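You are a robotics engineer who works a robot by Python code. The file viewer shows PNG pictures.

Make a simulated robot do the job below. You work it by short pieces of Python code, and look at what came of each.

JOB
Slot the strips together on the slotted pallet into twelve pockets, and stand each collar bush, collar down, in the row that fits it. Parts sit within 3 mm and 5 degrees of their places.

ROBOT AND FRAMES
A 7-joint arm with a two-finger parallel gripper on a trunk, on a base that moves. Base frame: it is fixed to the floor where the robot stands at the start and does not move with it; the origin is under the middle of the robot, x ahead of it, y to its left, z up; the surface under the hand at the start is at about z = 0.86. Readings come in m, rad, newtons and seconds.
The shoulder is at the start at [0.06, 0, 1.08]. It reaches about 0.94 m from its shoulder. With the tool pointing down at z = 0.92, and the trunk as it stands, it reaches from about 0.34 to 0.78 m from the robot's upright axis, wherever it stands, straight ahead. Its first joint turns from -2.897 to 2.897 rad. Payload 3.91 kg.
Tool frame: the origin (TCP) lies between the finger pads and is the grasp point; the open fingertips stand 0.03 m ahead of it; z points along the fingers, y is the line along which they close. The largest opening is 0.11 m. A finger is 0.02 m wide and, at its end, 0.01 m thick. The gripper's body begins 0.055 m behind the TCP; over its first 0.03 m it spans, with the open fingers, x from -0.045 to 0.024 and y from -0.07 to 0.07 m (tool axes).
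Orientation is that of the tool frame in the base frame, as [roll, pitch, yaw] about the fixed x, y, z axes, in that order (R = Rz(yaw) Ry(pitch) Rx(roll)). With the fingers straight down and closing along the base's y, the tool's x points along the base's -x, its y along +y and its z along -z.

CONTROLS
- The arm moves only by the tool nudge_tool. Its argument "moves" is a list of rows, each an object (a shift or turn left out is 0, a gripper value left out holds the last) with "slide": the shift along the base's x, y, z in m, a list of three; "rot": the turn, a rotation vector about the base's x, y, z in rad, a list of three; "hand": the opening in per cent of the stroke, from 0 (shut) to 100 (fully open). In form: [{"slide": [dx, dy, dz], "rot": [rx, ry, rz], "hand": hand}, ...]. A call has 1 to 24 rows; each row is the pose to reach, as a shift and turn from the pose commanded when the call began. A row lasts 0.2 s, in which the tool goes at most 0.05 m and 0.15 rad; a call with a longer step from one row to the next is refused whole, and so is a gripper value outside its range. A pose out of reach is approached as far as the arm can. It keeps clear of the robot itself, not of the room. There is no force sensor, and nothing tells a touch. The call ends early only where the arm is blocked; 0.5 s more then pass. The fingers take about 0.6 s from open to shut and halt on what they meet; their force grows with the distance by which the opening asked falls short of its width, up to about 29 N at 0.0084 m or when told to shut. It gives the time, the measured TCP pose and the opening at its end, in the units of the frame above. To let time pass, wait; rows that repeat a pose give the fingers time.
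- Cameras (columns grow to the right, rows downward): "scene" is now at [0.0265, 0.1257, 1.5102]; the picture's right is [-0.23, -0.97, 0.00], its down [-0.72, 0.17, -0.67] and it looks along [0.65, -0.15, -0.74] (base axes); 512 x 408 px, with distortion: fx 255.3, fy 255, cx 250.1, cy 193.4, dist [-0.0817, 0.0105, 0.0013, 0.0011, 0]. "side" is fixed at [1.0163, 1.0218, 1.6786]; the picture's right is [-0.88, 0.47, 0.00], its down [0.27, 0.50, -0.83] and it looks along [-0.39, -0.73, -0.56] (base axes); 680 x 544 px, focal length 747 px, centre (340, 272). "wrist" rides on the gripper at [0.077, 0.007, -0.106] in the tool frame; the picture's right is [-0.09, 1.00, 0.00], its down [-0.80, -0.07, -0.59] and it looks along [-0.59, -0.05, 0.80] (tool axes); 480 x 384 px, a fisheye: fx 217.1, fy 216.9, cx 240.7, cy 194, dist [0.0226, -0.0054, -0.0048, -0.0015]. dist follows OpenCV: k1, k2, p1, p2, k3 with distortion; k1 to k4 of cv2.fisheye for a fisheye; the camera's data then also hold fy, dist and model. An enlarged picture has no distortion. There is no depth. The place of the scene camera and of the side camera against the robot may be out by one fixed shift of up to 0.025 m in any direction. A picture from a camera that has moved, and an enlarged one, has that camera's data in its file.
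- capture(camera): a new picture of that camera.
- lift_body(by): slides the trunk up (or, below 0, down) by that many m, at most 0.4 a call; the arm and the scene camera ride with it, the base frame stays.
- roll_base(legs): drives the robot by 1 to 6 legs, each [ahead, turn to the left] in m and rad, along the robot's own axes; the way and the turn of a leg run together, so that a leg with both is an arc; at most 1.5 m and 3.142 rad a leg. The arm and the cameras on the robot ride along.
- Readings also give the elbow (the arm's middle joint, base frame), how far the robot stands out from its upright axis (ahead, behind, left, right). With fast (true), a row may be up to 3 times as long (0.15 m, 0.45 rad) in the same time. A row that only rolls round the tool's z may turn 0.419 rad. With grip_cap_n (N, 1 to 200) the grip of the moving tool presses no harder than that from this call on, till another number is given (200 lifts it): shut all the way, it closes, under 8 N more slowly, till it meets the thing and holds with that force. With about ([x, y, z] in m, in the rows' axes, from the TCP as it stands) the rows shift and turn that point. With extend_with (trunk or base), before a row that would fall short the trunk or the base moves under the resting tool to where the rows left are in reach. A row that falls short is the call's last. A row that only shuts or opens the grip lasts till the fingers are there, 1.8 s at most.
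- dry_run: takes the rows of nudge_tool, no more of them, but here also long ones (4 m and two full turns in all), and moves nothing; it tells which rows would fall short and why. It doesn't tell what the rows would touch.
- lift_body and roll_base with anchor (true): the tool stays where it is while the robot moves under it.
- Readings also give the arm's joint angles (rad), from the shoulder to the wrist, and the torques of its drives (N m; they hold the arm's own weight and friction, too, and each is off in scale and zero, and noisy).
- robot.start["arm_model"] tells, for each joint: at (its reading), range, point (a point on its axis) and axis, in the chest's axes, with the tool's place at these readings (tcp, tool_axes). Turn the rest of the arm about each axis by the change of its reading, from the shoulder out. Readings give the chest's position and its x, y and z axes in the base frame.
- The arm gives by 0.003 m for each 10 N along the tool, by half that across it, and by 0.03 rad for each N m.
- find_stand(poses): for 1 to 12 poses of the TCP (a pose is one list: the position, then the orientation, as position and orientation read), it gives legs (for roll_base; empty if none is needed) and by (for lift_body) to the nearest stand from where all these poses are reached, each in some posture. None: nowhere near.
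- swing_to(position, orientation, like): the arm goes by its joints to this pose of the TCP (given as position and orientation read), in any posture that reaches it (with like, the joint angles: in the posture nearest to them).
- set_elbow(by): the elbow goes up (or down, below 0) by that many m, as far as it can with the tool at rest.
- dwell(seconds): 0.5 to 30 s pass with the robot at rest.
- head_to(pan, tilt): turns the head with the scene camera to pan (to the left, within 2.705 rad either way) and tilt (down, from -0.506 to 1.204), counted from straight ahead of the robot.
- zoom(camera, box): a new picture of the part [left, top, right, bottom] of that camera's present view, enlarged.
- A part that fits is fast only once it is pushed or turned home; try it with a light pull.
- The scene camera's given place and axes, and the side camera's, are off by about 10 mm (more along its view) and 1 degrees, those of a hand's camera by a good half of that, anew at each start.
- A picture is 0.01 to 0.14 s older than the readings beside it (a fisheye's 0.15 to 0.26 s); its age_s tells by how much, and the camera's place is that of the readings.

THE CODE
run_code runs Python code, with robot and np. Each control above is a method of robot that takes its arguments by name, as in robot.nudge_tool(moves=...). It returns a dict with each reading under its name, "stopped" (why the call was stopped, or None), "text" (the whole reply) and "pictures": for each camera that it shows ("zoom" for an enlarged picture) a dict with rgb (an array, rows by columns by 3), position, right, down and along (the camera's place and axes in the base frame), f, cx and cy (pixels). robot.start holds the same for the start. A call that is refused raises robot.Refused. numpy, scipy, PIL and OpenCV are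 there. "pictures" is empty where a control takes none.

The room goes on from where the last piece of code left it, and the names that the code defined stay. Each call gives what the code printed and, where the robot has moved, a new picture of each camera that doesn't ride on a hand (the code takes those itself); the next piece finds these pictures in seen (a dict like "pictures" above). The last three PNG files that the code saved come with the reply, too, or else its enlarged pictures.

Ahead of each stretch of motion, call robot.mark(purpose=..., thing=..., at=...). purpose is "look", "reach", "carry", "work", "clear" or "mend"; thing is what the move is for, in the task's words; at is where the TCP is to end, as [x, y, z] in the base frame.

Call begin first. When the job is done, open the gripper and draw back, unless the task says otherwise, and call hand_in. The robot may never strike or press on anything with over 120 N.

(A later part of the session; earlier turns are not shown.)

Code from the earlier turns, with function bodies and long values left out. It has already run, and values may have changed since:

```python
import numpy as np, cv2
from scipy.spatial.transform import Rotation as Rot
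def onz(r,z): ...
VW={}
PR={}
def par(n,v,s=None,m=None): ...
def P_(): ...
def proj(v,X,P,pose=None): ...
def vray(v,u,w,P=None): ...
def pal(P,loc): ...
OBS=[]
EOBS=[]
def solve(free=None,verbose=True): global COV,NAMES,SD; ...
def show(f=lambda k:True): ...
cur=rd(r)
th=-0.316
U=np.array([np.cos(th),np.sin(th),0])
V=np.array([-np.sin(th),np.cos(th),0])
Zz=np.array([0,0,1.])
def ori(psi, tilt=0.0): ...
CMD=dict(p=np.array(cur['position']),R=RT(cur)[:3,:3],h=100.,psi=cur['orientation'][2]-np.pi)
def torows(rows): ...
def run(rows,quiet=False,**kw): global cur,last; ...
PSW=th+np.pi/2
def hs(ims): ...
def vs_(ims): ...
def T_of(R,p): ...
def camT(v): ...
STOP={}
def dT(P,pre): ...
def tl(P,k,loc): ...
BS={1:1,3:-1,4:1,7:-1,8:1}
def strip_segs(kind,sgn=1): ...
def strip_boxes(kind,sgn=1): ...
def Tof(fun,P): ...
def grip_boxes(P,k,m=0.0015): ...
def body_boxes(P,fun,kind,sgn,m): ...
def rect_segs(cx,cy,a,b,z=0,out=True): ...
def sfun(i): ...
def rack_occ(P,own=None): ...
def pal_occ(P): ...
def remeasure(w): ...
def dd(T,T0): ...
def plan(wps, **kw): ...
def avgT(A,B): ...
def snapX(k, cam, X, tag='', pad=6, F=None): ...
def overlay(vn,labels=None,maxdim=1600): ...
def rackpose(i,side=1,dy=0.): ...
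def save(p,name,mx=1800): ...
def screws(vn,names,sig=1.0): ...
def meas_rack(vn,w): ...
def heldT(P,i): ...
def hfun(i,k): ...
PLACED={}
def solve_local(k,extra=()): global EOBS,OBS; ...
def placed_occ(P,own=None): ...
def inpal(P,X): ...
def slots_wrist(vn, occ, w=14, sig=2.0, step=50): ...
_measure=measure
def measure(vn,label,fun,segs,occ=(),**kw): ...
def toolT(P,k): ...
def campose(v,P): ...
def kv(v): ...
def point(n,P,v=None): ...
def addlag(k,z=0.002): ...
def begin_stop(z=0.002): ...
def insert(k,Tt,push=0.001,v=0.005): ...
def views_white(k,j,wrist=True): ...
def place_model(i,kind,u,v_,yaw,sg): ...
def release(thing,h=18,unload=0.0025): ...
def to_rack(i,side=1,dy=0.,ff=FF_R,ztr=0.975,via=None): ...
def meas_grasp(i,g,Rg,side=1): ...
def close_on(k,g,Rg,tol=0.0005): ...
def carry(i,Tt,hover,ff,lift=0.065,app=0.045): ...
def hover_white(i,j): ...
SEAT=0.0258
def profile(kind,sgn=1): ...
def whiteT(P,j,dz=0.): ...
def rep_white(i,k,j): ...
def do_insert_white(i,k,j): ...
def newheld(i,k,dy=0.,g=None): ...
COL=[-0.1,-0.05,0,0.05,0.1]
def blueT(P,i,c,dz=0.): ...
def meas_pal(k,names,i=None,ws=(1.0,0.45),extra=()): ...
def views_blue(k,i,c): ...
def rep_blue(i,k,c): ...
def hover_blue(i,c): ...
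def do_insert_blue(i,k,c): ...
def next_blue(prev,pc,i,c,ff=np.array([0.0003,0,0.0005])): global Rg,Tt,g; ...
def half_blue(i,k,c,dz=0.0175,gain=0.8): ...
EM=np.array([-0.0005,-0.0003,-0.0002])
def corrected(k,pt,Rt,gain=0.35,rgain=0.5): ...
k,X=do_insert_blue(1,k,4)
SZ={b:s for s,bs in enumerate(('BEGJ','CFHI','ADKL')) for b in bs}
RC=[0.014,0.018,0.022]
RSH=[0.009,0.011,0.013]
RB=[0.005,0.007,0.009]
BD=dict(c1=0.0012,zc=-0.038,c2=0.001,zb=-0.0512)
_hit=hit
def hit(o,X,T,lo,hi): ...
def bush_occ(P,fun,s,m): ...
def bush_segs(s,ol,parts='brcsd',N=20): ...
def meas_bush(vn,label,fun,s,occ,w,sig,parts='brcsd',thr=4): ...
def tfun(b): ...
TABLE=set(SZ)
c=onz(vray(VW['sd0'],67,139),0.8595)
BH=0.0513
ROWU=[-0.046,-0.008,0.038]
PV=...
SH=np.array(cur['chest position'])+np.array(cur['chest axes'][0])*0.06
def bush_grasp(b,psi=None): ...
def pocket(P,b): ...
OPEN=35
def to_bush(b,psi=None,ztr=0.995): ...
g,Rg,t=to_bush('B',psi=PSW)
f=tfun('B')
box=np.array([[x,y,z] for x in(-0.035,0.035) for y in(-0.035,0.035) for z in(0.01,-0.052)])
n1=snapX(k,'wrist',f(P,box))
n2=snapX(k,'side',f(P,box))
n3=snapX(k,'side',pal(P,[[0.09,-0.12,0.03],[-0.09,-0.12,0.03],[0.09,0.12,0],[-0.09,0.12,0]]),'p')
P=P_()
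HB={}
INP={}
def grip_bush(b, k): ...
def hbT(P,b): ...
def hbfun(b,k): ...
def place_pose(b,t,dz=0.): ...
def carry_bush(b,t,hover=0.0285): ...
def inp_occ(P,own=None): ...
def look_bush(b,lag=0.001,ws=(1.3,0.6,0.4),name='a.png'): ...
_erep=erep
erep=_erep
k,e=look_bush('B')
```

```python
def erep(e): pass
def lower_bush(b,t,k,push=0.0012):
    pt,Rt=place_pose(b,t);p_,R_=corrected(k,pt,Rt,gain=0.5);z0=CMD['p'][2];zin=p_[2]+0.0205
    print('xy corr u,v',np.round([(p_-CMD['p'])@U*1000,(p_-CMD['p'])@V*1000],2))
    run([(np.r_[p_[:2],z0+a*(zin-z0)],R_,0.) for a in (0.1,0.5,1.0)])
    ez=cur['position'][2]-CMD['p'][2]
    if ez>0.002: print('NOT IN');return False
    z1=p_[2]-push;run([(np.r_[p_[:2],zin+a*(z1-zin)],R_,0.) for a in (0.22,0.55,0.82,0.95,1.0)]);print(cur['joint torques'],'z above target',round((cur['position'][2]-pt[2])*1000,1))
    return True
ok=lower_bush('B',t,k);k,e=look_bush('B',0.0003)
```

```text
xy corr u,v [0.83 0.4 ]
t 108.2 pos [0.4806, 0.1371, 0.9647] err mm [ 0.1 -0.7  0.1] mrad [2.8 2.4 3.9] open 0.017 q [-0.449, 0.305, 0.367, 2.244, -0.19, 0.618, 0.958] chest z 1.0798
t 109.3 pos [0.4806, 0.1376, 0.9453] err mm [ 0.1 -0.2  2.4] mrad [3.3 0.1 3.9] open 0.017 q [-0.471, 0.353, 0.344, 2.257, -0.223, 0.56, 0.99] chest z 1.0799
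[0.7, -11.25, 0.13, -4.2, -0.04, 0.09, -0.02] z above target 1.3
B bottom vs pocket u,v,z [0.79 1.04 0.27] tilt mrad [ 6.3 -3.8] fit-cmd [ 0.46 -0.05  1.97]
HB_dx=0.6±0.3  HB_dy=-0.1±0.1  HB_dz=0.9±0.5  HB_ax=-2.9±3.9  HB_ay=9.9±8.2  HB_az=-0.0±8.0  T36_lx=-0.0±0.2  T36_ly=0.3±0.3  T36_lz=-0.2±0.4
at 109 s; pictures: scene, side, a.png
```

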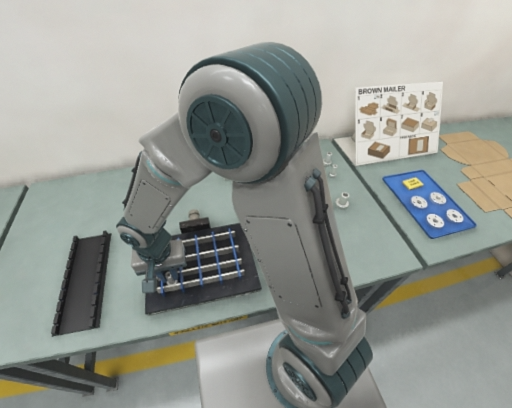

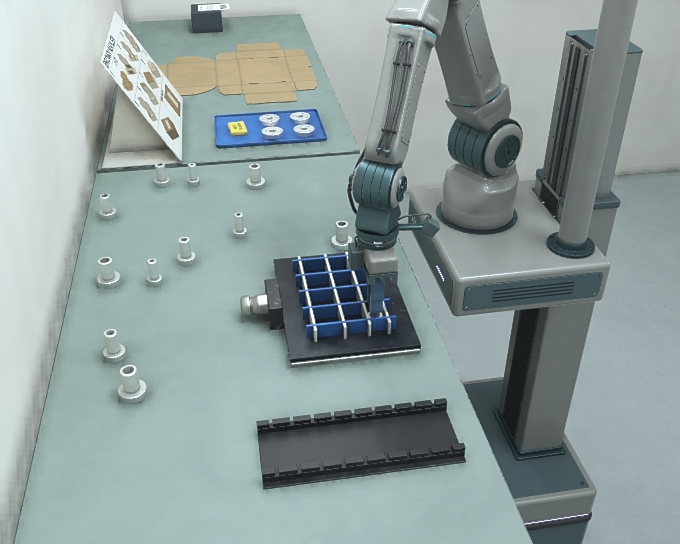

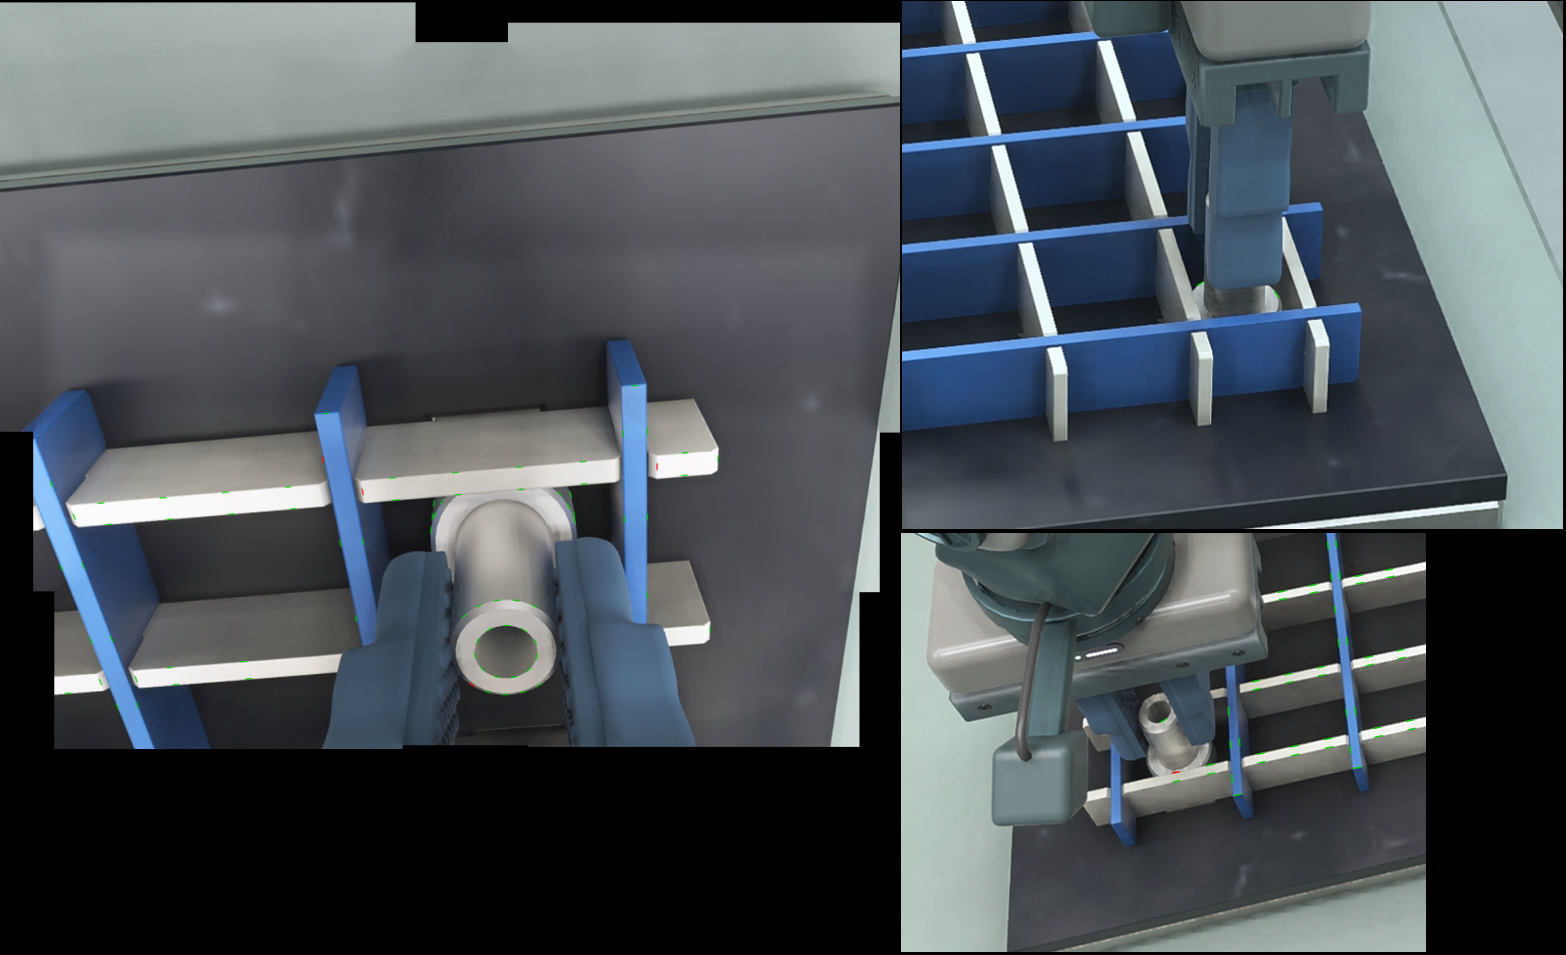

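```python
BH=0.0517
def set_free(b,e):
    release('collar bush',h=OPEN,unload=0)
    for a,m in zip('uvz',(ROWU[SZ[b]]+e[0],PV[b]+e[1],BH)): par(f'I{b}_{a}',m,0.002)
    INP[b]=lambda P,loc,b=b:pal(P,np.atleast_2d(loc)+[P[f'I{b}_u'],P[f'I{b}_v'],P[f'I{b}_z']])
def fetch(b,psi=None):
    g,Rg,t=to_bush(b,psi);k=begin_stop();P=P_()
    box=np.array([[x,y,z] for x in(-0.028,0.028) for y in(-0.028,0.028) for z in(0.005,-0.052)])
    n1=snapX(k,'wrist',tfun(b)(P,box));grip_bush(b,k);save(overlay(n1,maxdim=600),'g.png')
    carry_bush(b,t);k,e=look_bush(b);return t,k,e
set_free('B',e);t,k,e=fetch('A')
```

```text
t 109.9 pos [0.4792, 0.1374, 0.9422] err mm [-1.3 -0.4 -0.7] mrad [-2.3  3.   3.9] open 0.0389 q [-0.478, 0.358, 0.34, 2.251, -0.23, 0.567, 0.997] chest z 1.0797
16
t 113.5 pos [0.8911, 0.0974, 0.9228] err mm [-1.2 -0.9 -0.3] mrad [-5.4 -0.9  1.4] open 0.0389 q [-0.363, 1.197, 0.365, 0.698, -0.391, 1.051, 0.136] chest z 1.0802
bush top in tool mm [-1.99  0.03 12.62]
t 114.1 pos [0.8913, 0.0973, 0.923] err mm [-1.  -1.  -0.1] mrad [-3.4 -0.6  1.9] open 0.0247 q [-0.363, 1.199, 0.365, 0.696, -0.391, 1.051, 0.136] chest z 1.0802
15
t 117.6 pos [0.5533, 0.1129, 0.9741] err mm [-1.8 -0.1  1. ] mrad [-2.4  3.9  4.4] open 0.0247 q [-0.531, 0.326, 0.218, 2.171, -0.471, 0.524, 1.131] chest z 1.0802
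A bottom vs pocket u,v,z [-2.26  0.31 29.21] tilt mrad [5.  1.7] fit-cmd [-1.84  0.66  0.62]
HA_dx=0.4±0.2  HA_dy=-0.1±0.1  HA_dz=0.0±0.3  HA_ax=-1.7±3.4  HA_ay=2.2±3.4  HA_az=0.4±7.8  T38_lx=0.0±0.2  T38_ly=-0.0±0.2  T38_lz=-0.1±0.3
at 118 s; pictures: scene, side, g.png, a.png
```

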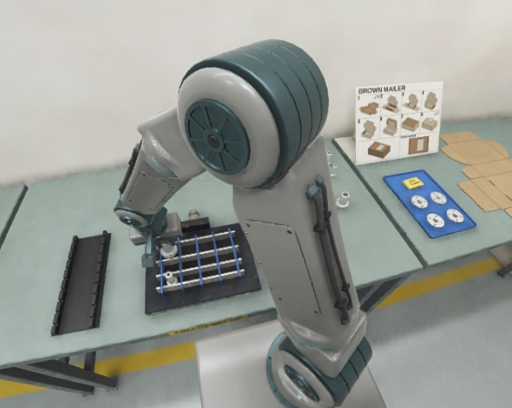

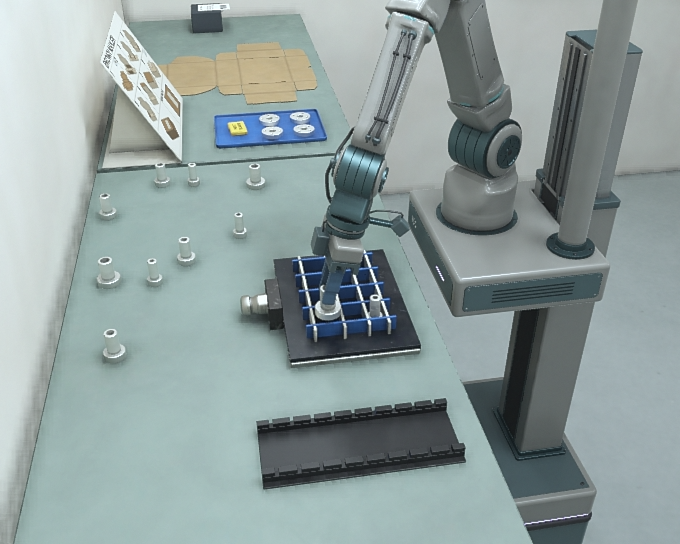

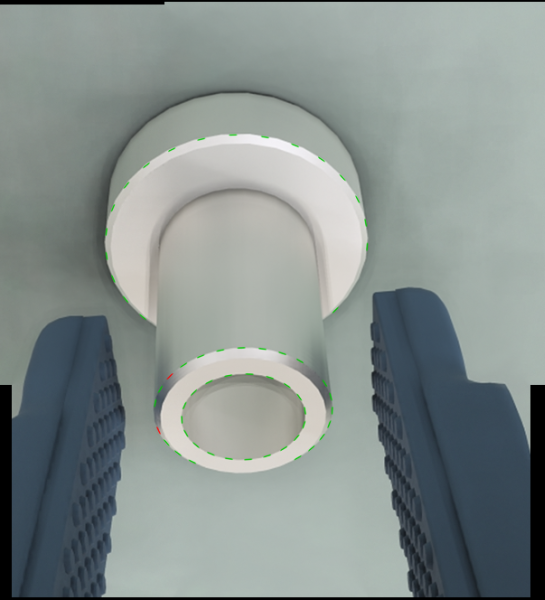

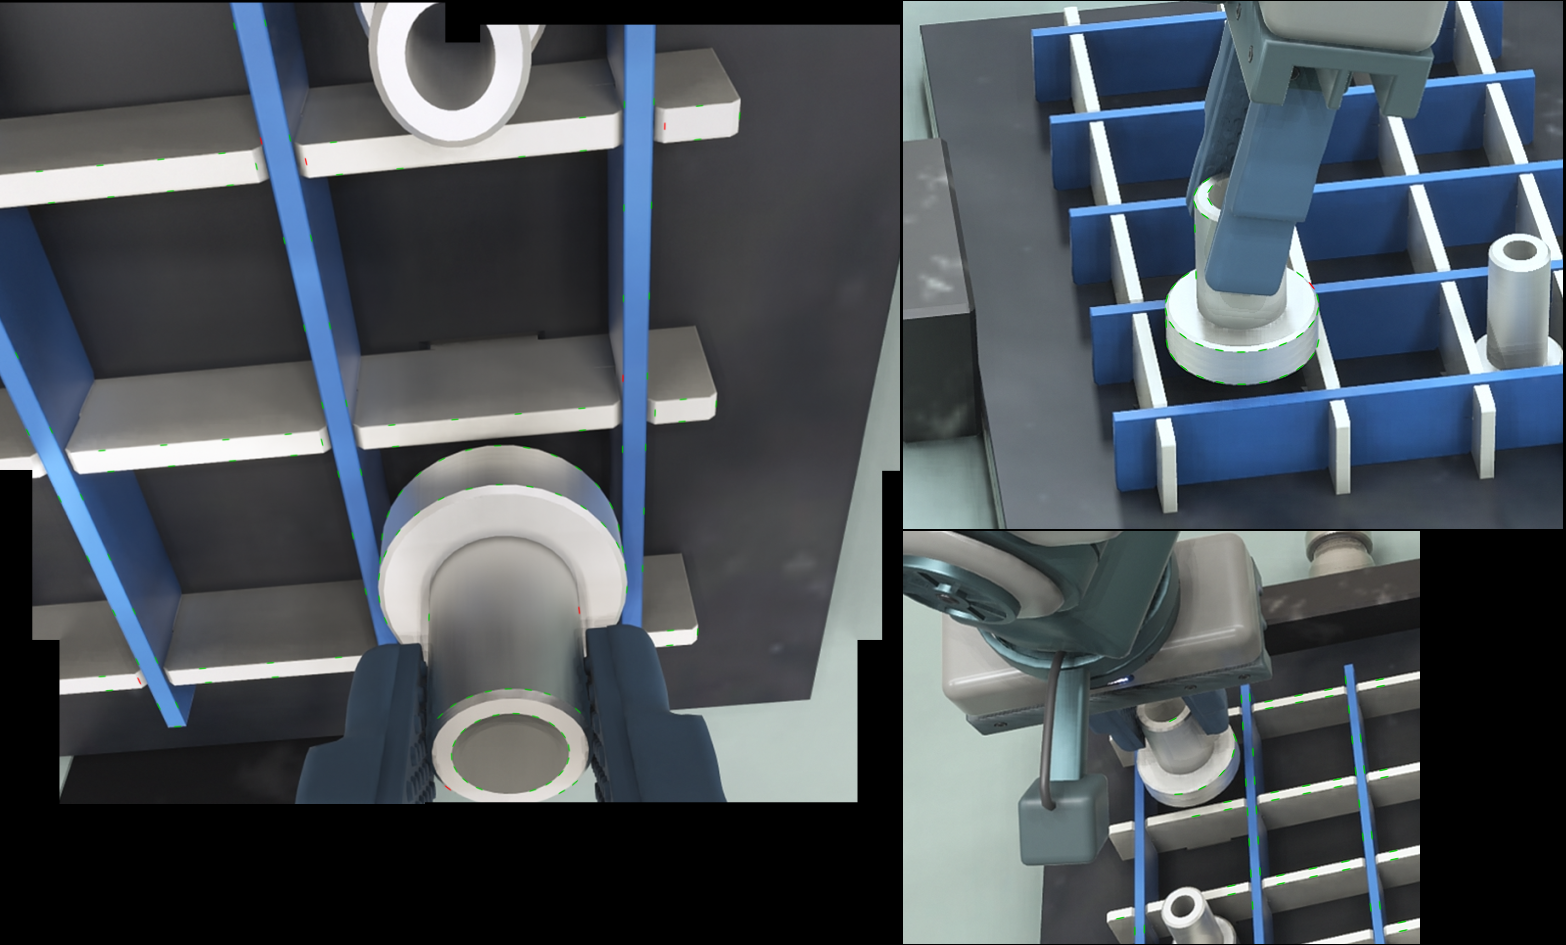

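```python
ok=lower_bush('A',t,k,push=0.0008);k,e=look_bush('A',0.0003)
```

```text
xy corr u,v [ 1.16 -0.16]
t 118.7 pos [0.5549, 0.1123, 0.9648] err mm [-1.3 -0.2 -0. ] mrad [-4.1  0.6  5.5] open 0.0247 q [-0.548, 0.346, 0.199, 2.175, -0.503, 0.501, 1.159] chest z 1.0802
t 119.8 pos [0.5545, 0.1119, 0.9449] err mm [-1.7 -0.6  1.4] mrad [-3.8  1.6  5.5] open 0.0247 q [-0.579, 0.389, 0.164, 2.187, -0.546, 0.447, 1.21] chest z 1.0802
[-0.51, -13.34, 0.75, -6.05, -0.14, -0.18, 0.09] z above target 0.4
A bottom vs pocket u,v,z [ 0.3  -0.41 -0.01] tilt mrad [-3.   2.3] fit-cmd [-1.07 -0.13  0.95]
HA_dx=0.5±0.2  HA_dy=-0.1±0.1  HA_dz=-0.1±0.3  HA_ax=-1.7±3.8  HA_ay=0.9±4.8  HA_az=0.4±7.8  T39_lx=0.1±0.2  T39_ly=0.2±0.2  T39_lz=0.6±0.3
at 120 s; pictures: scene, side, a.png
```

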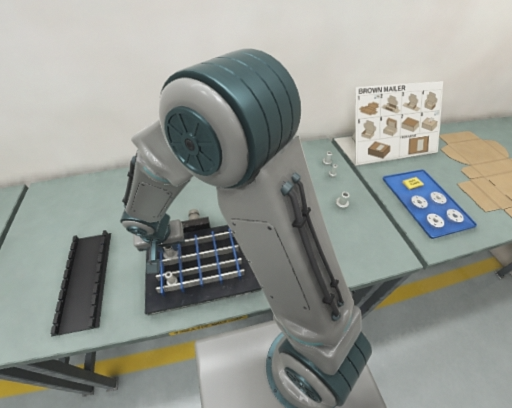

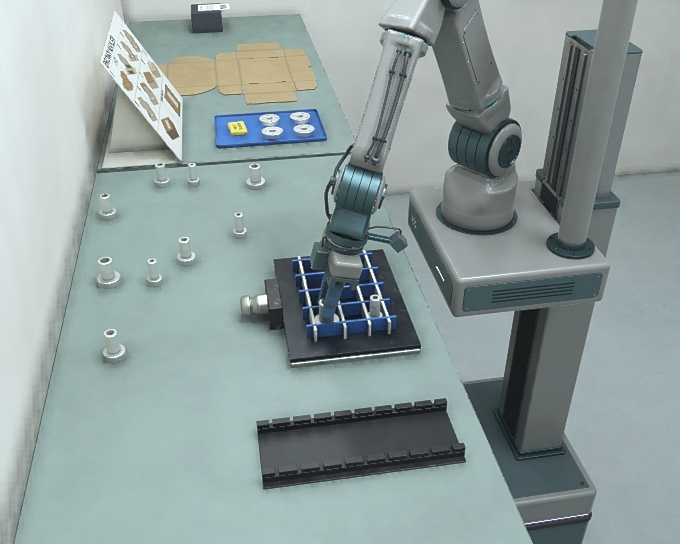

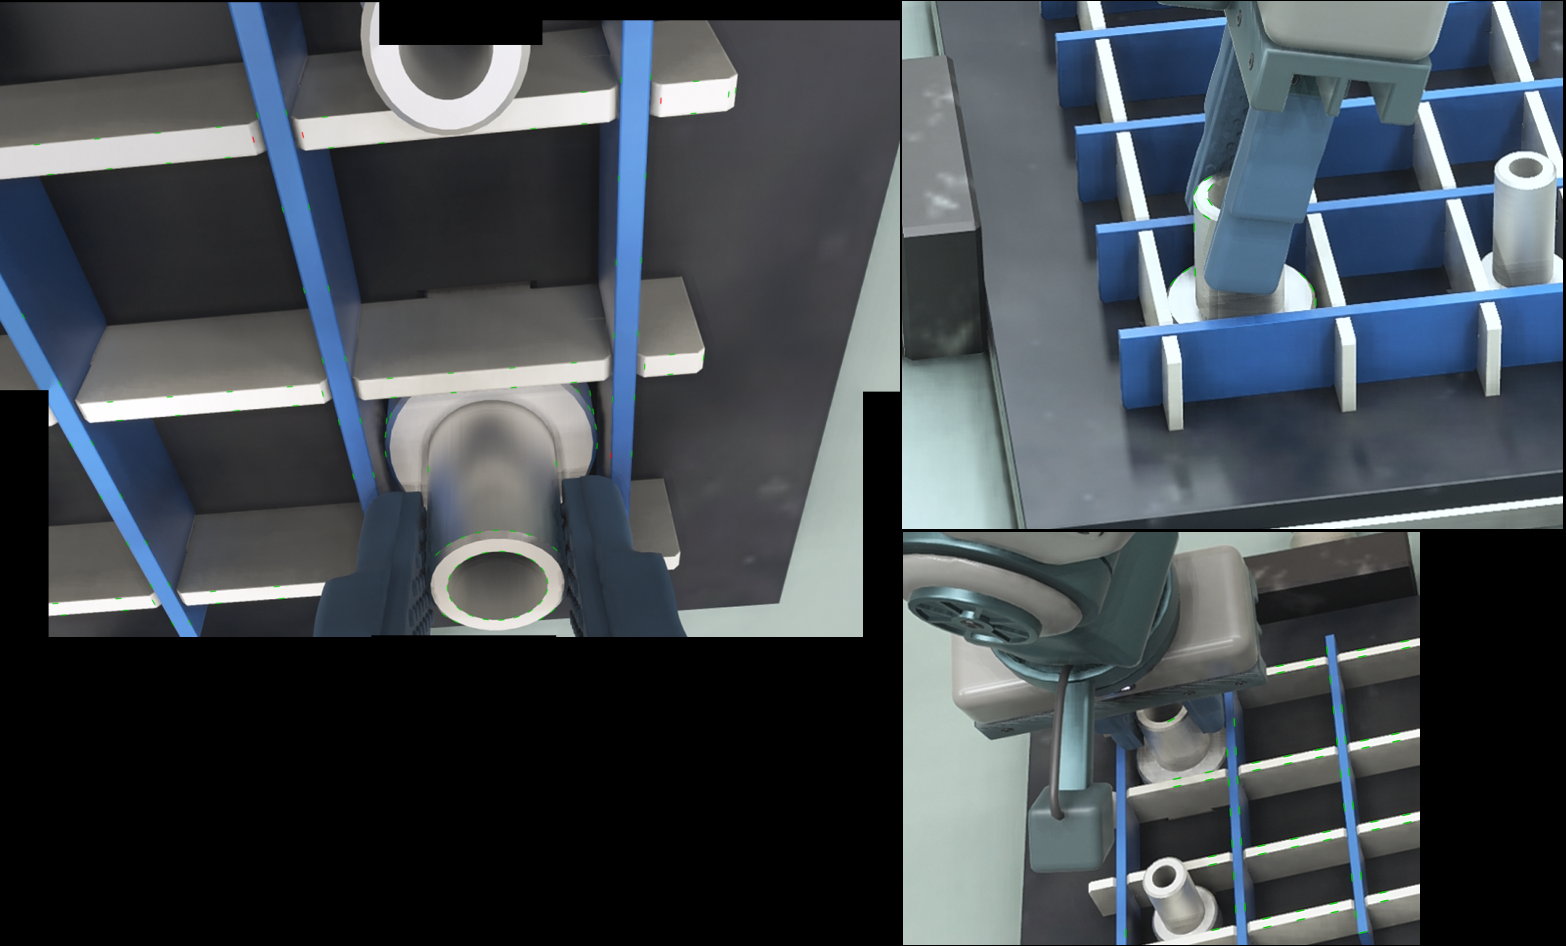

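```python
def seated(b,e): return abs(e[2])<0.0009 and np.abs(e[:2]).max()<0.002
def cycle(prev,b,psi=None):
    global t,k,e
    assert seated(prev,e),e
    set_free(prev,e);t,k,e=fetch(b,psi)
    assert np.abs(e[:2]).max()<0.003 and e[2]>0.0265,e
    ok=lower_bush(b,t,k,push=0.0008);k,e=look_bush(b,0.0003,name=f'in{b}.png');assert ok
cycle('A','C');cycle('C','D')
```

```text
t 120.4 pos [0.5545, 0.1113, 0.9443] err mm [-1.7 -1.2  0.8] mrad [-4.4  2.8 -2.8] open 0.0391 q [-0.585, 0.393, 0.159, 2.185, -0.548, 0.447, 1.222] chest z 1.0802
15
t 124.0 pos [0.8958, -0.0071, 0.9244] err mm [ 0.  -1.4  1.3] mrad [-3.6  1.9 -1.5] open 0.0391 q [-0.227, 1.192, 0.36, 0.698, -0.379, 1.086, 0.134] chest z 1.0794
bush top in tool mm [-0.85  0.26 13.02]
t 124.5 pos [0.8959, -0.0071, 0.9249] err mm [ 0.1 -1.4  1.8] mrad [-3.6  3.9 -1.5] open 0.0209 q [-0.227, 1.192, 0.36, 0.696, -0.379, 1.087, 0.134] chest z 1.0794
17
t 128.2 pos [0.4957, 0.0801, 0.9734] err mm [-1.5  0.8 -0.5] mrad [ 2.1 -1.7 -2.2] open 0.0209 q [-0.401, 0.201, 0.311, 2.363, -0.454, 0.463, 1.105] chest z 1.0792
C bottom vs pocket u,v,z [-1.06  0.98 28.4 ] tilt mrad [-2.5 -4. ] fit-cmd [-1.27  0.84  0.33]
HC_dx=0.3±0.2  HC_dy=-0.1±0.1  HC_dz=0.6±0.4  HC_ax=-1.7±3.5  HC_ay=0.0±4.2  HC_az=0.4±7.9  T41_lx=-1.3±0.3  T41_ly=0.2±0.2  T41_lz=1.5±0.4
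xy corr u,v [ 0.67 -0.31]
t 129.1 pos [0.4959, 0.0794, 0.967] err mm [-1.9  0.6  0.7] mrad [-3.6  1.2 -2.2] open 0.0209 q [-0.415, 0.223, 0.295, 2.363, -0.483, 0.454, 1.133] chest z 1.0792
t 130.3 pos [0.4961, 0.0792, 0.9465] err mm [-1.7  0.4  1.5] mrad [-3.3  2.1  0.8] open 0.0209 q [-0.459, 0.274, 0.251, 2.377, -0.562, 0.396, 1.211] chest z 1.0793
[0.28, -10.9, 0.11, -5.23, -0.19, -0.17, 0.03] z above target 0.6
C bottom vs pocket u,v,z [ 0.08 -0.55  0.13] tilt mrad [-0.9  4.9] fit-cmd [-0.87 -0.05  0.83]
HC_dx=0.3±0.2  HC_dy=-0.0±0.1  HC_dz=0.4±0.3  HC_ax=-1.0±4.0  HC_ay=-1.1±6.6  HC_az=0.2±7.9  T42_lx=0.1±0.2  T42_ly=-0.0±0.2  T42_lz=0.6±0.3
t 130.9 pos [0.4966, 0.0787, 0.9454] err mm [-1.2 -0.1  0.4] mrad [-2.7  0.9  0. ] open 0.0379 q [-0.461, 0.278, 0.248, 2.379, -0.567, 0.391, 1.216] chest z 1.0792
17
t 134.8 pos [0.8529, -0.2277, 0.9228] err mm [-1.8 -1.8 -0. ] mrad [-1.6 -3.7 -0.6] open 0.0379 q [0.059, 1.173, 0.297, 0.724, -0.302, 1.138, 0.11] chest z 1.0812
bush top in tool mm [-2.08  0.07 11.93]
t 135.3 pos [0.853, -0.2278, 0.9225] err mm [-1.7 -1.9 -0.3] mrad [-1.6 -3.7 -0.6] open 0.0252 q [0.061, 1.173, 0.297, 0.726, -0.302, 1.138, 0.11] chest z 1.0812
17
t 139.1 pos [0.5409, 0.0642, 0.9724] err mm [ 0.  -0.9 -0.5] mrad [-4.   5.5  3.6] open 0.0252 q [-0.251, 0.312, 0.375, 2.201, -0.353, 0.576, 0.899] chest z 1.0796
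D bottom vs pocket u,v,z [-2.00e-02 -2.10e-01  2.81e+01] tilt mrad [10.5  5. ] fit-cmd [-0.11 -0.27 -0.47]
HD_dx=-0.2±0.2  HD_dy=-0.0±0.1  HD_dz=0.1±0.3  HD_ax=-0.2±3.3  HD_ay=6.5±3.5  HD_az=0.0±7.9  T44_lx=-0.1±0.2  T44_ly=0.1±0.2  T44_lz=1.5±0.3
xy corr u,v [-0.46 -0.03]
t 140.0 pos [0.5392, 0.0642, 0.9658] err mm [-1.2 -1.   0.6] mrad [-2.   1.8  4.3] open 0.0252 q [-0.264, 0.321, 0.363, 2.218, -0.372, 0.541, 0.92] chest z 1.0796
t 141.2 pos [0.5374, 0.0647, 0.945] err mm [-3.  -0.5  1.1] mrad [-2.   1.8  4.3] open 0.0252 q [-0.297, 0.365, 0.328, 2.232, -0.419, 0.485, 0.965] chest z 1.0796
[-0.1, -13.29, 1.1, -6.24, -0.1, -0.22, 0.06] z above target 0.7
D bottom vs pocket u,v,z [-1.06 -0.36  0.34] tilt mrad [ 0.1 -0.1] fit-cmd [-1.47 -0.27  0.89]
HD_dx=-0.2±0.2  HD_dy=-0.1±0.1  HD_dz=0.2±0.3  HD_ax=0.4±3.9  HD_ay=7.2±5.9  HD_az=-0.1±7.9  T45_lx=0.3±0.2  T45_ly=0.2±0.2  T45_lz=1.0±0.3
at 141 s; pictures: scene, side, g.png, a.png, inD.png
```

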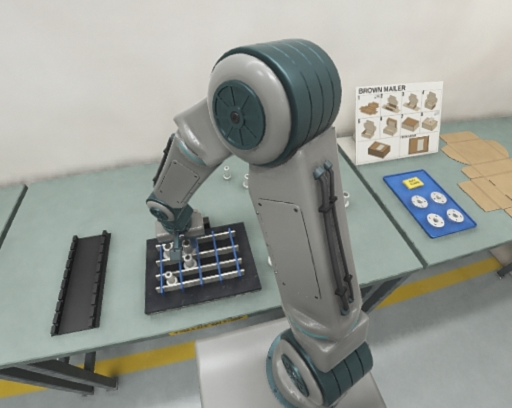

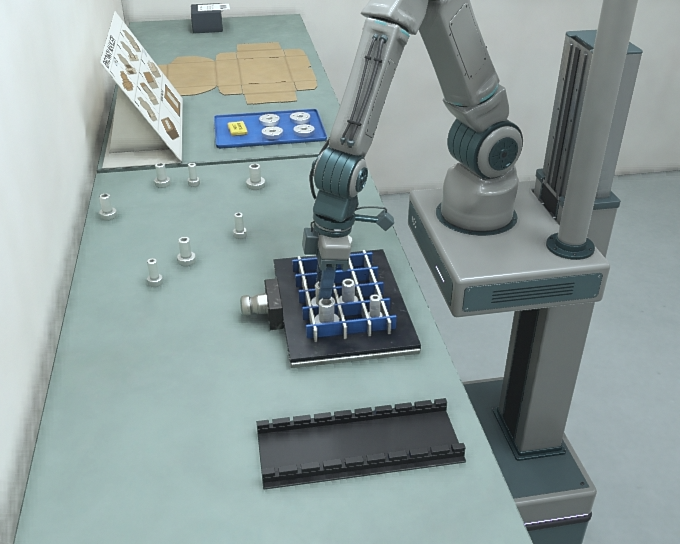

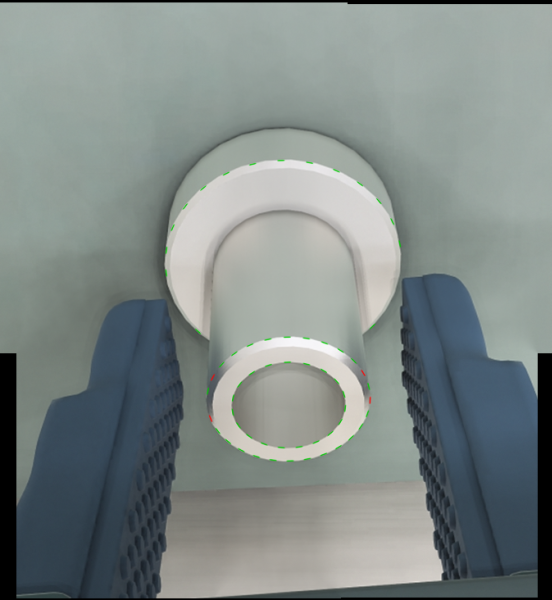

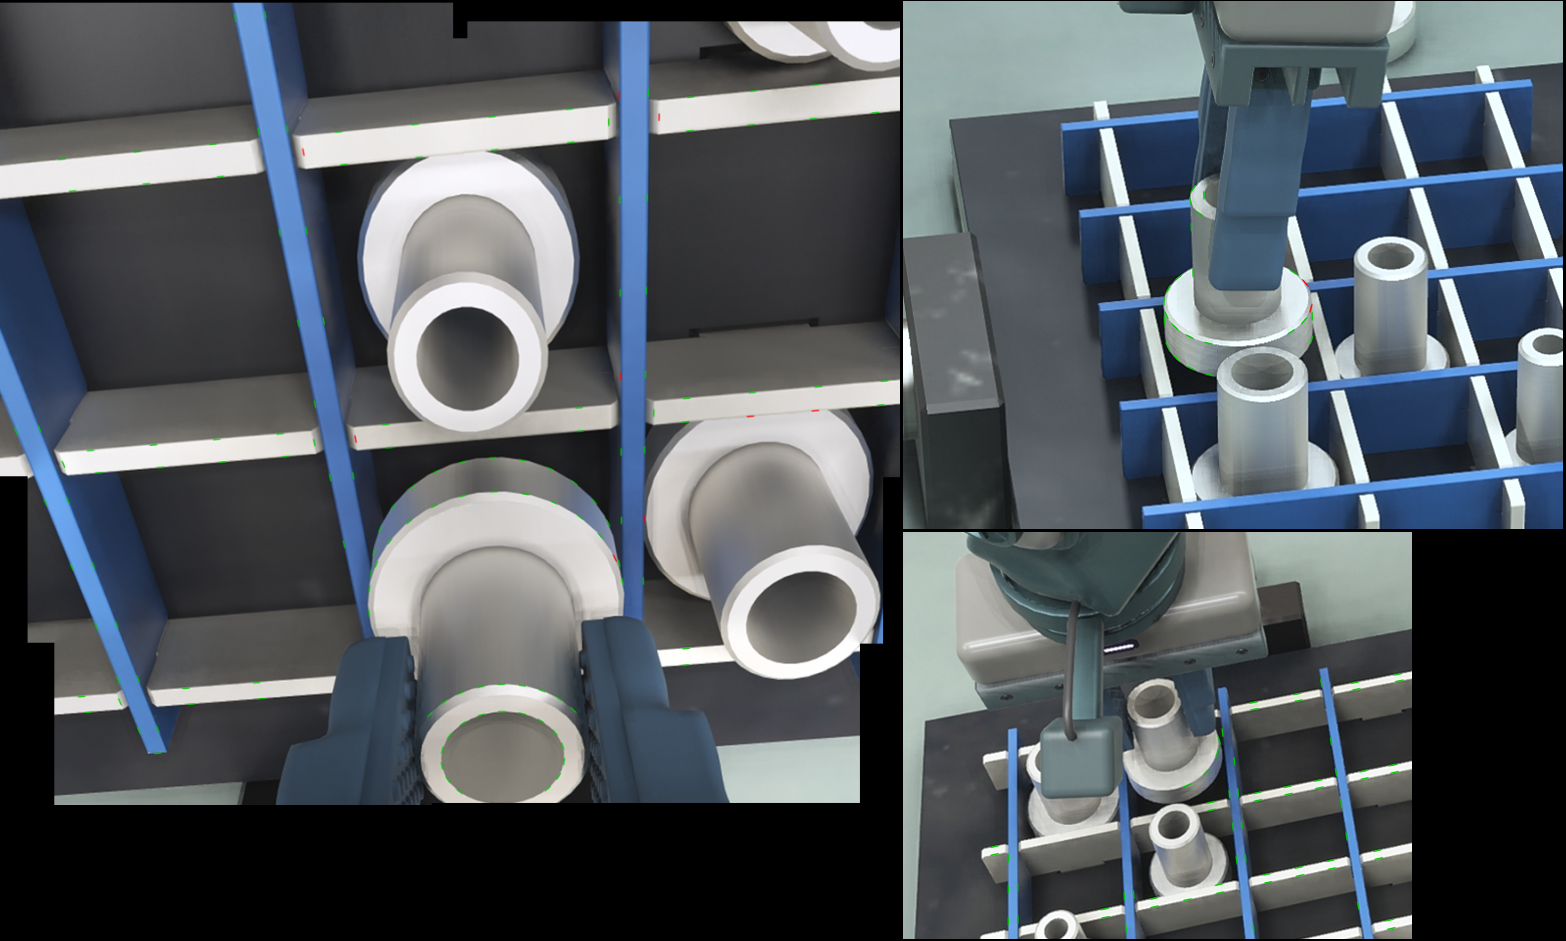

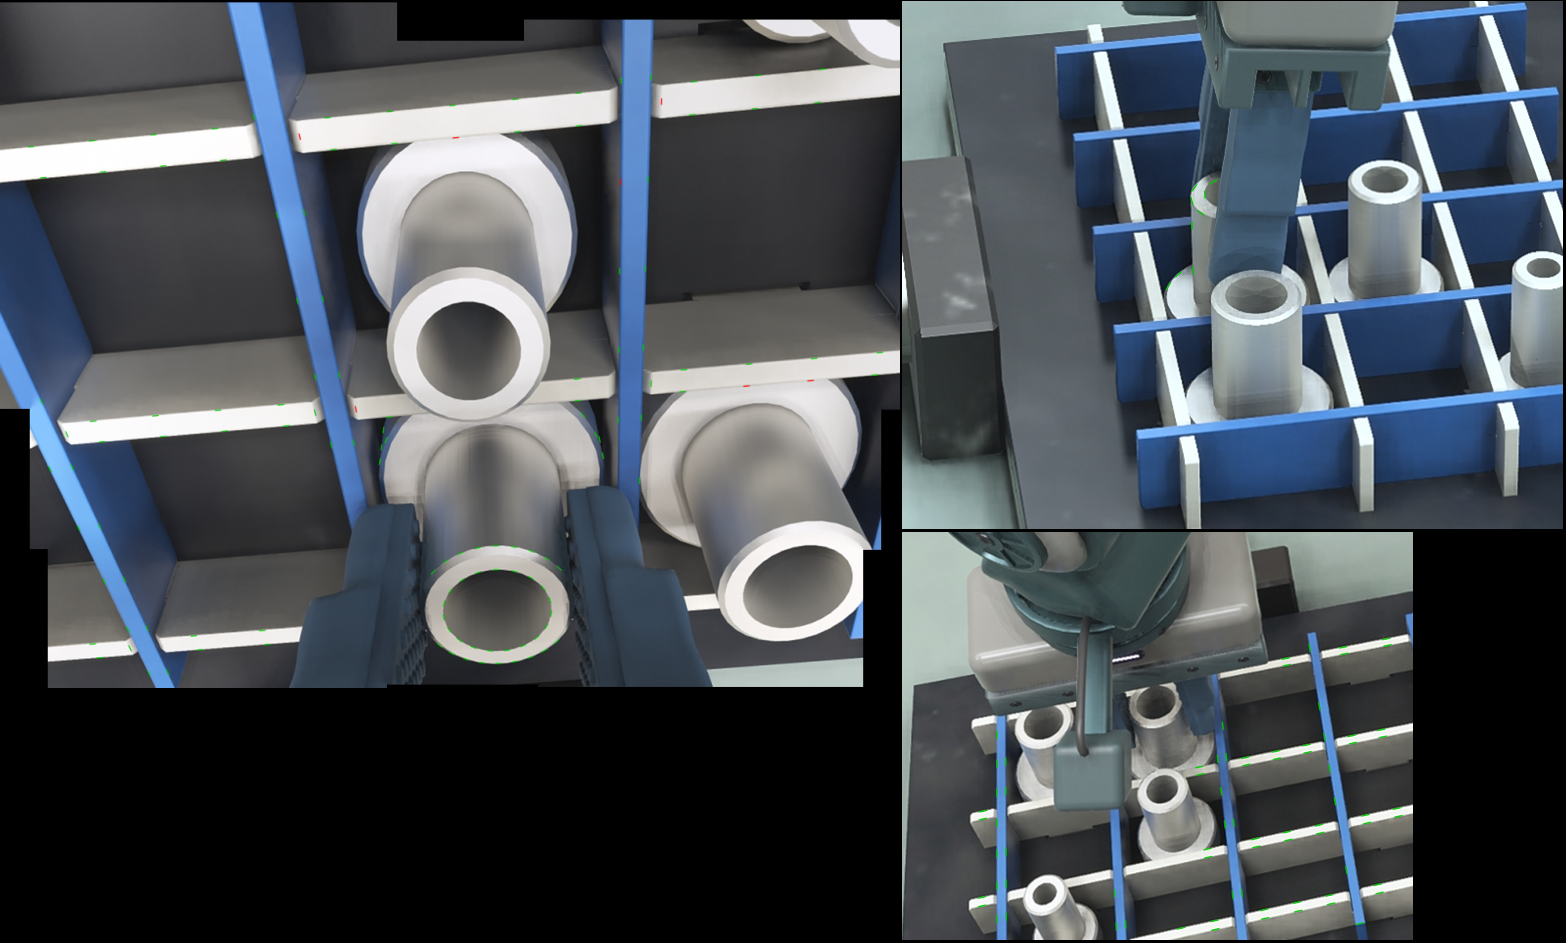

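```python
EM=np.array([-0.0008,-0.0003,0.0])
cycle('D','E');cycle('E','H')
```

```text
t 141.8 pos [0.5376, 0.065, 0.9449] err mm [-2.8 -0.2  1. ] mrad [0.  4.3 1.5] open 0.0394 q [-0.297, 0.367, 0.328, 2.231, -0.419, 0.485, 0.967] chest z 1.0796
14
t 145.1 pos [0.7757, -0.1837, 0.9213] err mm [-4.   0.  -0.6] mrad [-4.  -0.8  4.4] open 0.0394 q [0.106, 0.97, 0.346, 1.159, -0.328, 1.063, 0.264] chest z 1.0799
bush top in tool mm [-2.2  -0.17  9.95]
t 145.6 pos [0.7768, -0.1842, 0.9229] err mm [-2.9 -0.5  1. ] mrad [-5.  -0.5  1.4] open 0.017 q [0.106, 0.97, 0.346, 1.157, -0.328, 1.065, 0.262] chest z 1.0799
17
t 149.5 pos [0.4609, 0.089, 0.9714] err mm [-1.8 -1.7  0.3] mrad [-0.3  1.1  2.3] open 0.0169 q [-0.168, 0.232, 0.553, 2.344, -0.211, 0.613, 0.888] chest z 1.0795
E bottom vs pocket u,v,z [-0.32  0.33 27.25] tilt mrad [ 5.7 -2. ] fit-cmd [-0.44 -0.09  0.63]
HE_dx=0.3±0.2  HE_dy=-0.1±0.1  HE_dz=1.9±0.4  HE_ax=-2.5±3.5  HE_ay=5.8±4.1  HE_az=0.0±8.0  T47_lx=0.2±0.2  T47_ly=0.1±0.2  T47_lz=-0.3±0.4
xy corr u,v [ 0.1  -0.05]
t 150.5 pos [0.4615, 0.0897, 0.9652] err mm [-1.2 -0.9  0.5] mrad [-1.6 -0.8 -0.2] open 0.0169 q [-0.185, 0.244, 0.539, 2.351, -0.239, 0.59, 0.916] chest z 1.0795
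t 151.8 pos [0.4615, 0.0909, 0.9439] err mm [-1.2  0.3  0.5] mrad [-1.6 -0.8 -0.2] open 0.0169 q [-0.225, 0.297, 0.503, 2.368, -0.3, 0.529, 0.976] chest z 1.0796
[-0.22, -10.46, 0.78, -5.25, 0.01, -0.05, -0.02] z above target -0.6
E bottom vs pocket u,v,z [-1.04 -0.12  0.28] tilt mrad [0.5 2.1] fit-cmd [-1.46  0.09  1.12]
HE_dx=0.5±0.3  HE_dy=-0.1±0.1  HE_dz=1.6±0.4  HE_ax=-2.2±4.9  HE_ay=8.3±9.7  HE_az=0.0±8.0  T48_lx=-0.0±0.2  T48_ly=-0.2±0.3  T48_lz=-0.5±0.4
t 152.5 pos [0.4628, 0.0888, 0.9432] err mm [ 0.1 -1.8 -0.2] mrad [-2.6 -0.5 -0.2] open 0.039 q [-0.227, 0.302, 0.501, 2.365, -0.304, 0.527, 0.976] chest z 1.0795
21
t 157.0 pos [0.7926, -0.4772, 0.9222] err mm [-0.5 -0.2 -0.3] mrad [2.4 0.8 4.6] open 0.039 q [0.377, 1.206, 0.26, 0.686, -0.291, 0.895, 0.101] chest z 1.0808
bush top in tool mm [-2.62 -0.75 13.04]
t 157.6 pos [0.7925, -0.4774, 0.9222] err mm [-0.6 -0.4 -0.3] mrad [2.4 0.8 4.6] open 0.0209 q [0.377, 1.206, 0.26, 0.686, -0.291, 0.895, 0.101] chest z 1.0808
22
t 162.5 pos [0.507, 0.1264, 0.9724] err mm [-2.5 -1.6  0.1] mrad [0.8 0.8 3.5] open 0.0209 q [-0.602, 0.251, 0.29, 2.347, -0.902, 0.463, 1.679] chest z 1.0809
H bottom vs pocket u,v,z [-1.04  0.03 27.09] tilt mrad [2.9 1. ] fit-cmd [-1.84  0.1  -1.16]
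HH_dx=-0.1±0.2  HH_dy=-0.0±0.1  HH_dz=0.3±0.3  HH_ax=1.8±4.1  HH_ay=1.0±4.3  HH_az=-0.7±7.5  T50_lx=0.1±0.2  T50_ly=0.1±0.2  T50_lz=0.6±0.3
xy corr u,v [ 0.3  -0.04]
t 163.5 pos [0.5089, 0.1279, 0.9655] err mm [-0.9  0.   0.4] mrad [-0.1  3.   4.7] open 0.0209 q [-0.613, 0.267, 0.278, 2.347, -0.932, 0.454, 1.709] chest z 1.0809
t 164.7 pos [0.5088, 0.1286, 0.9438] err mm [-1.   0.7 -0. ] mrad [0.5 4.9 4.7] open 0.0209 q [-0.661, 0.321, 0.223, 2.36, -1.049, 0.412, 1.834] chest z 1.0809
[0.41, -13.38, 0.46, -5.2, -0.19, 0.07, 0.02] z above target -0.2
H bottom vs pocket u,v,z [0.45 0.4  0.45] tilt mrad [-0.   0.3] fit-cmd [-0.65  0.11  0.61]
HH_dx=-0.1±0.2  HH_dy=-0.0±0.1  HH_dz=0.2±0.3  HH_ax=1.4±4.8  HH_ay=-2.9±6.0  HH_az=-0.5±7.6  T51_lx=-0.1±0.2  T51_ly=-0.1±0.2  T51_lz=0.9±0.3
at 165 s; pictures: scene, side, g.png, a.png, inH.png
```

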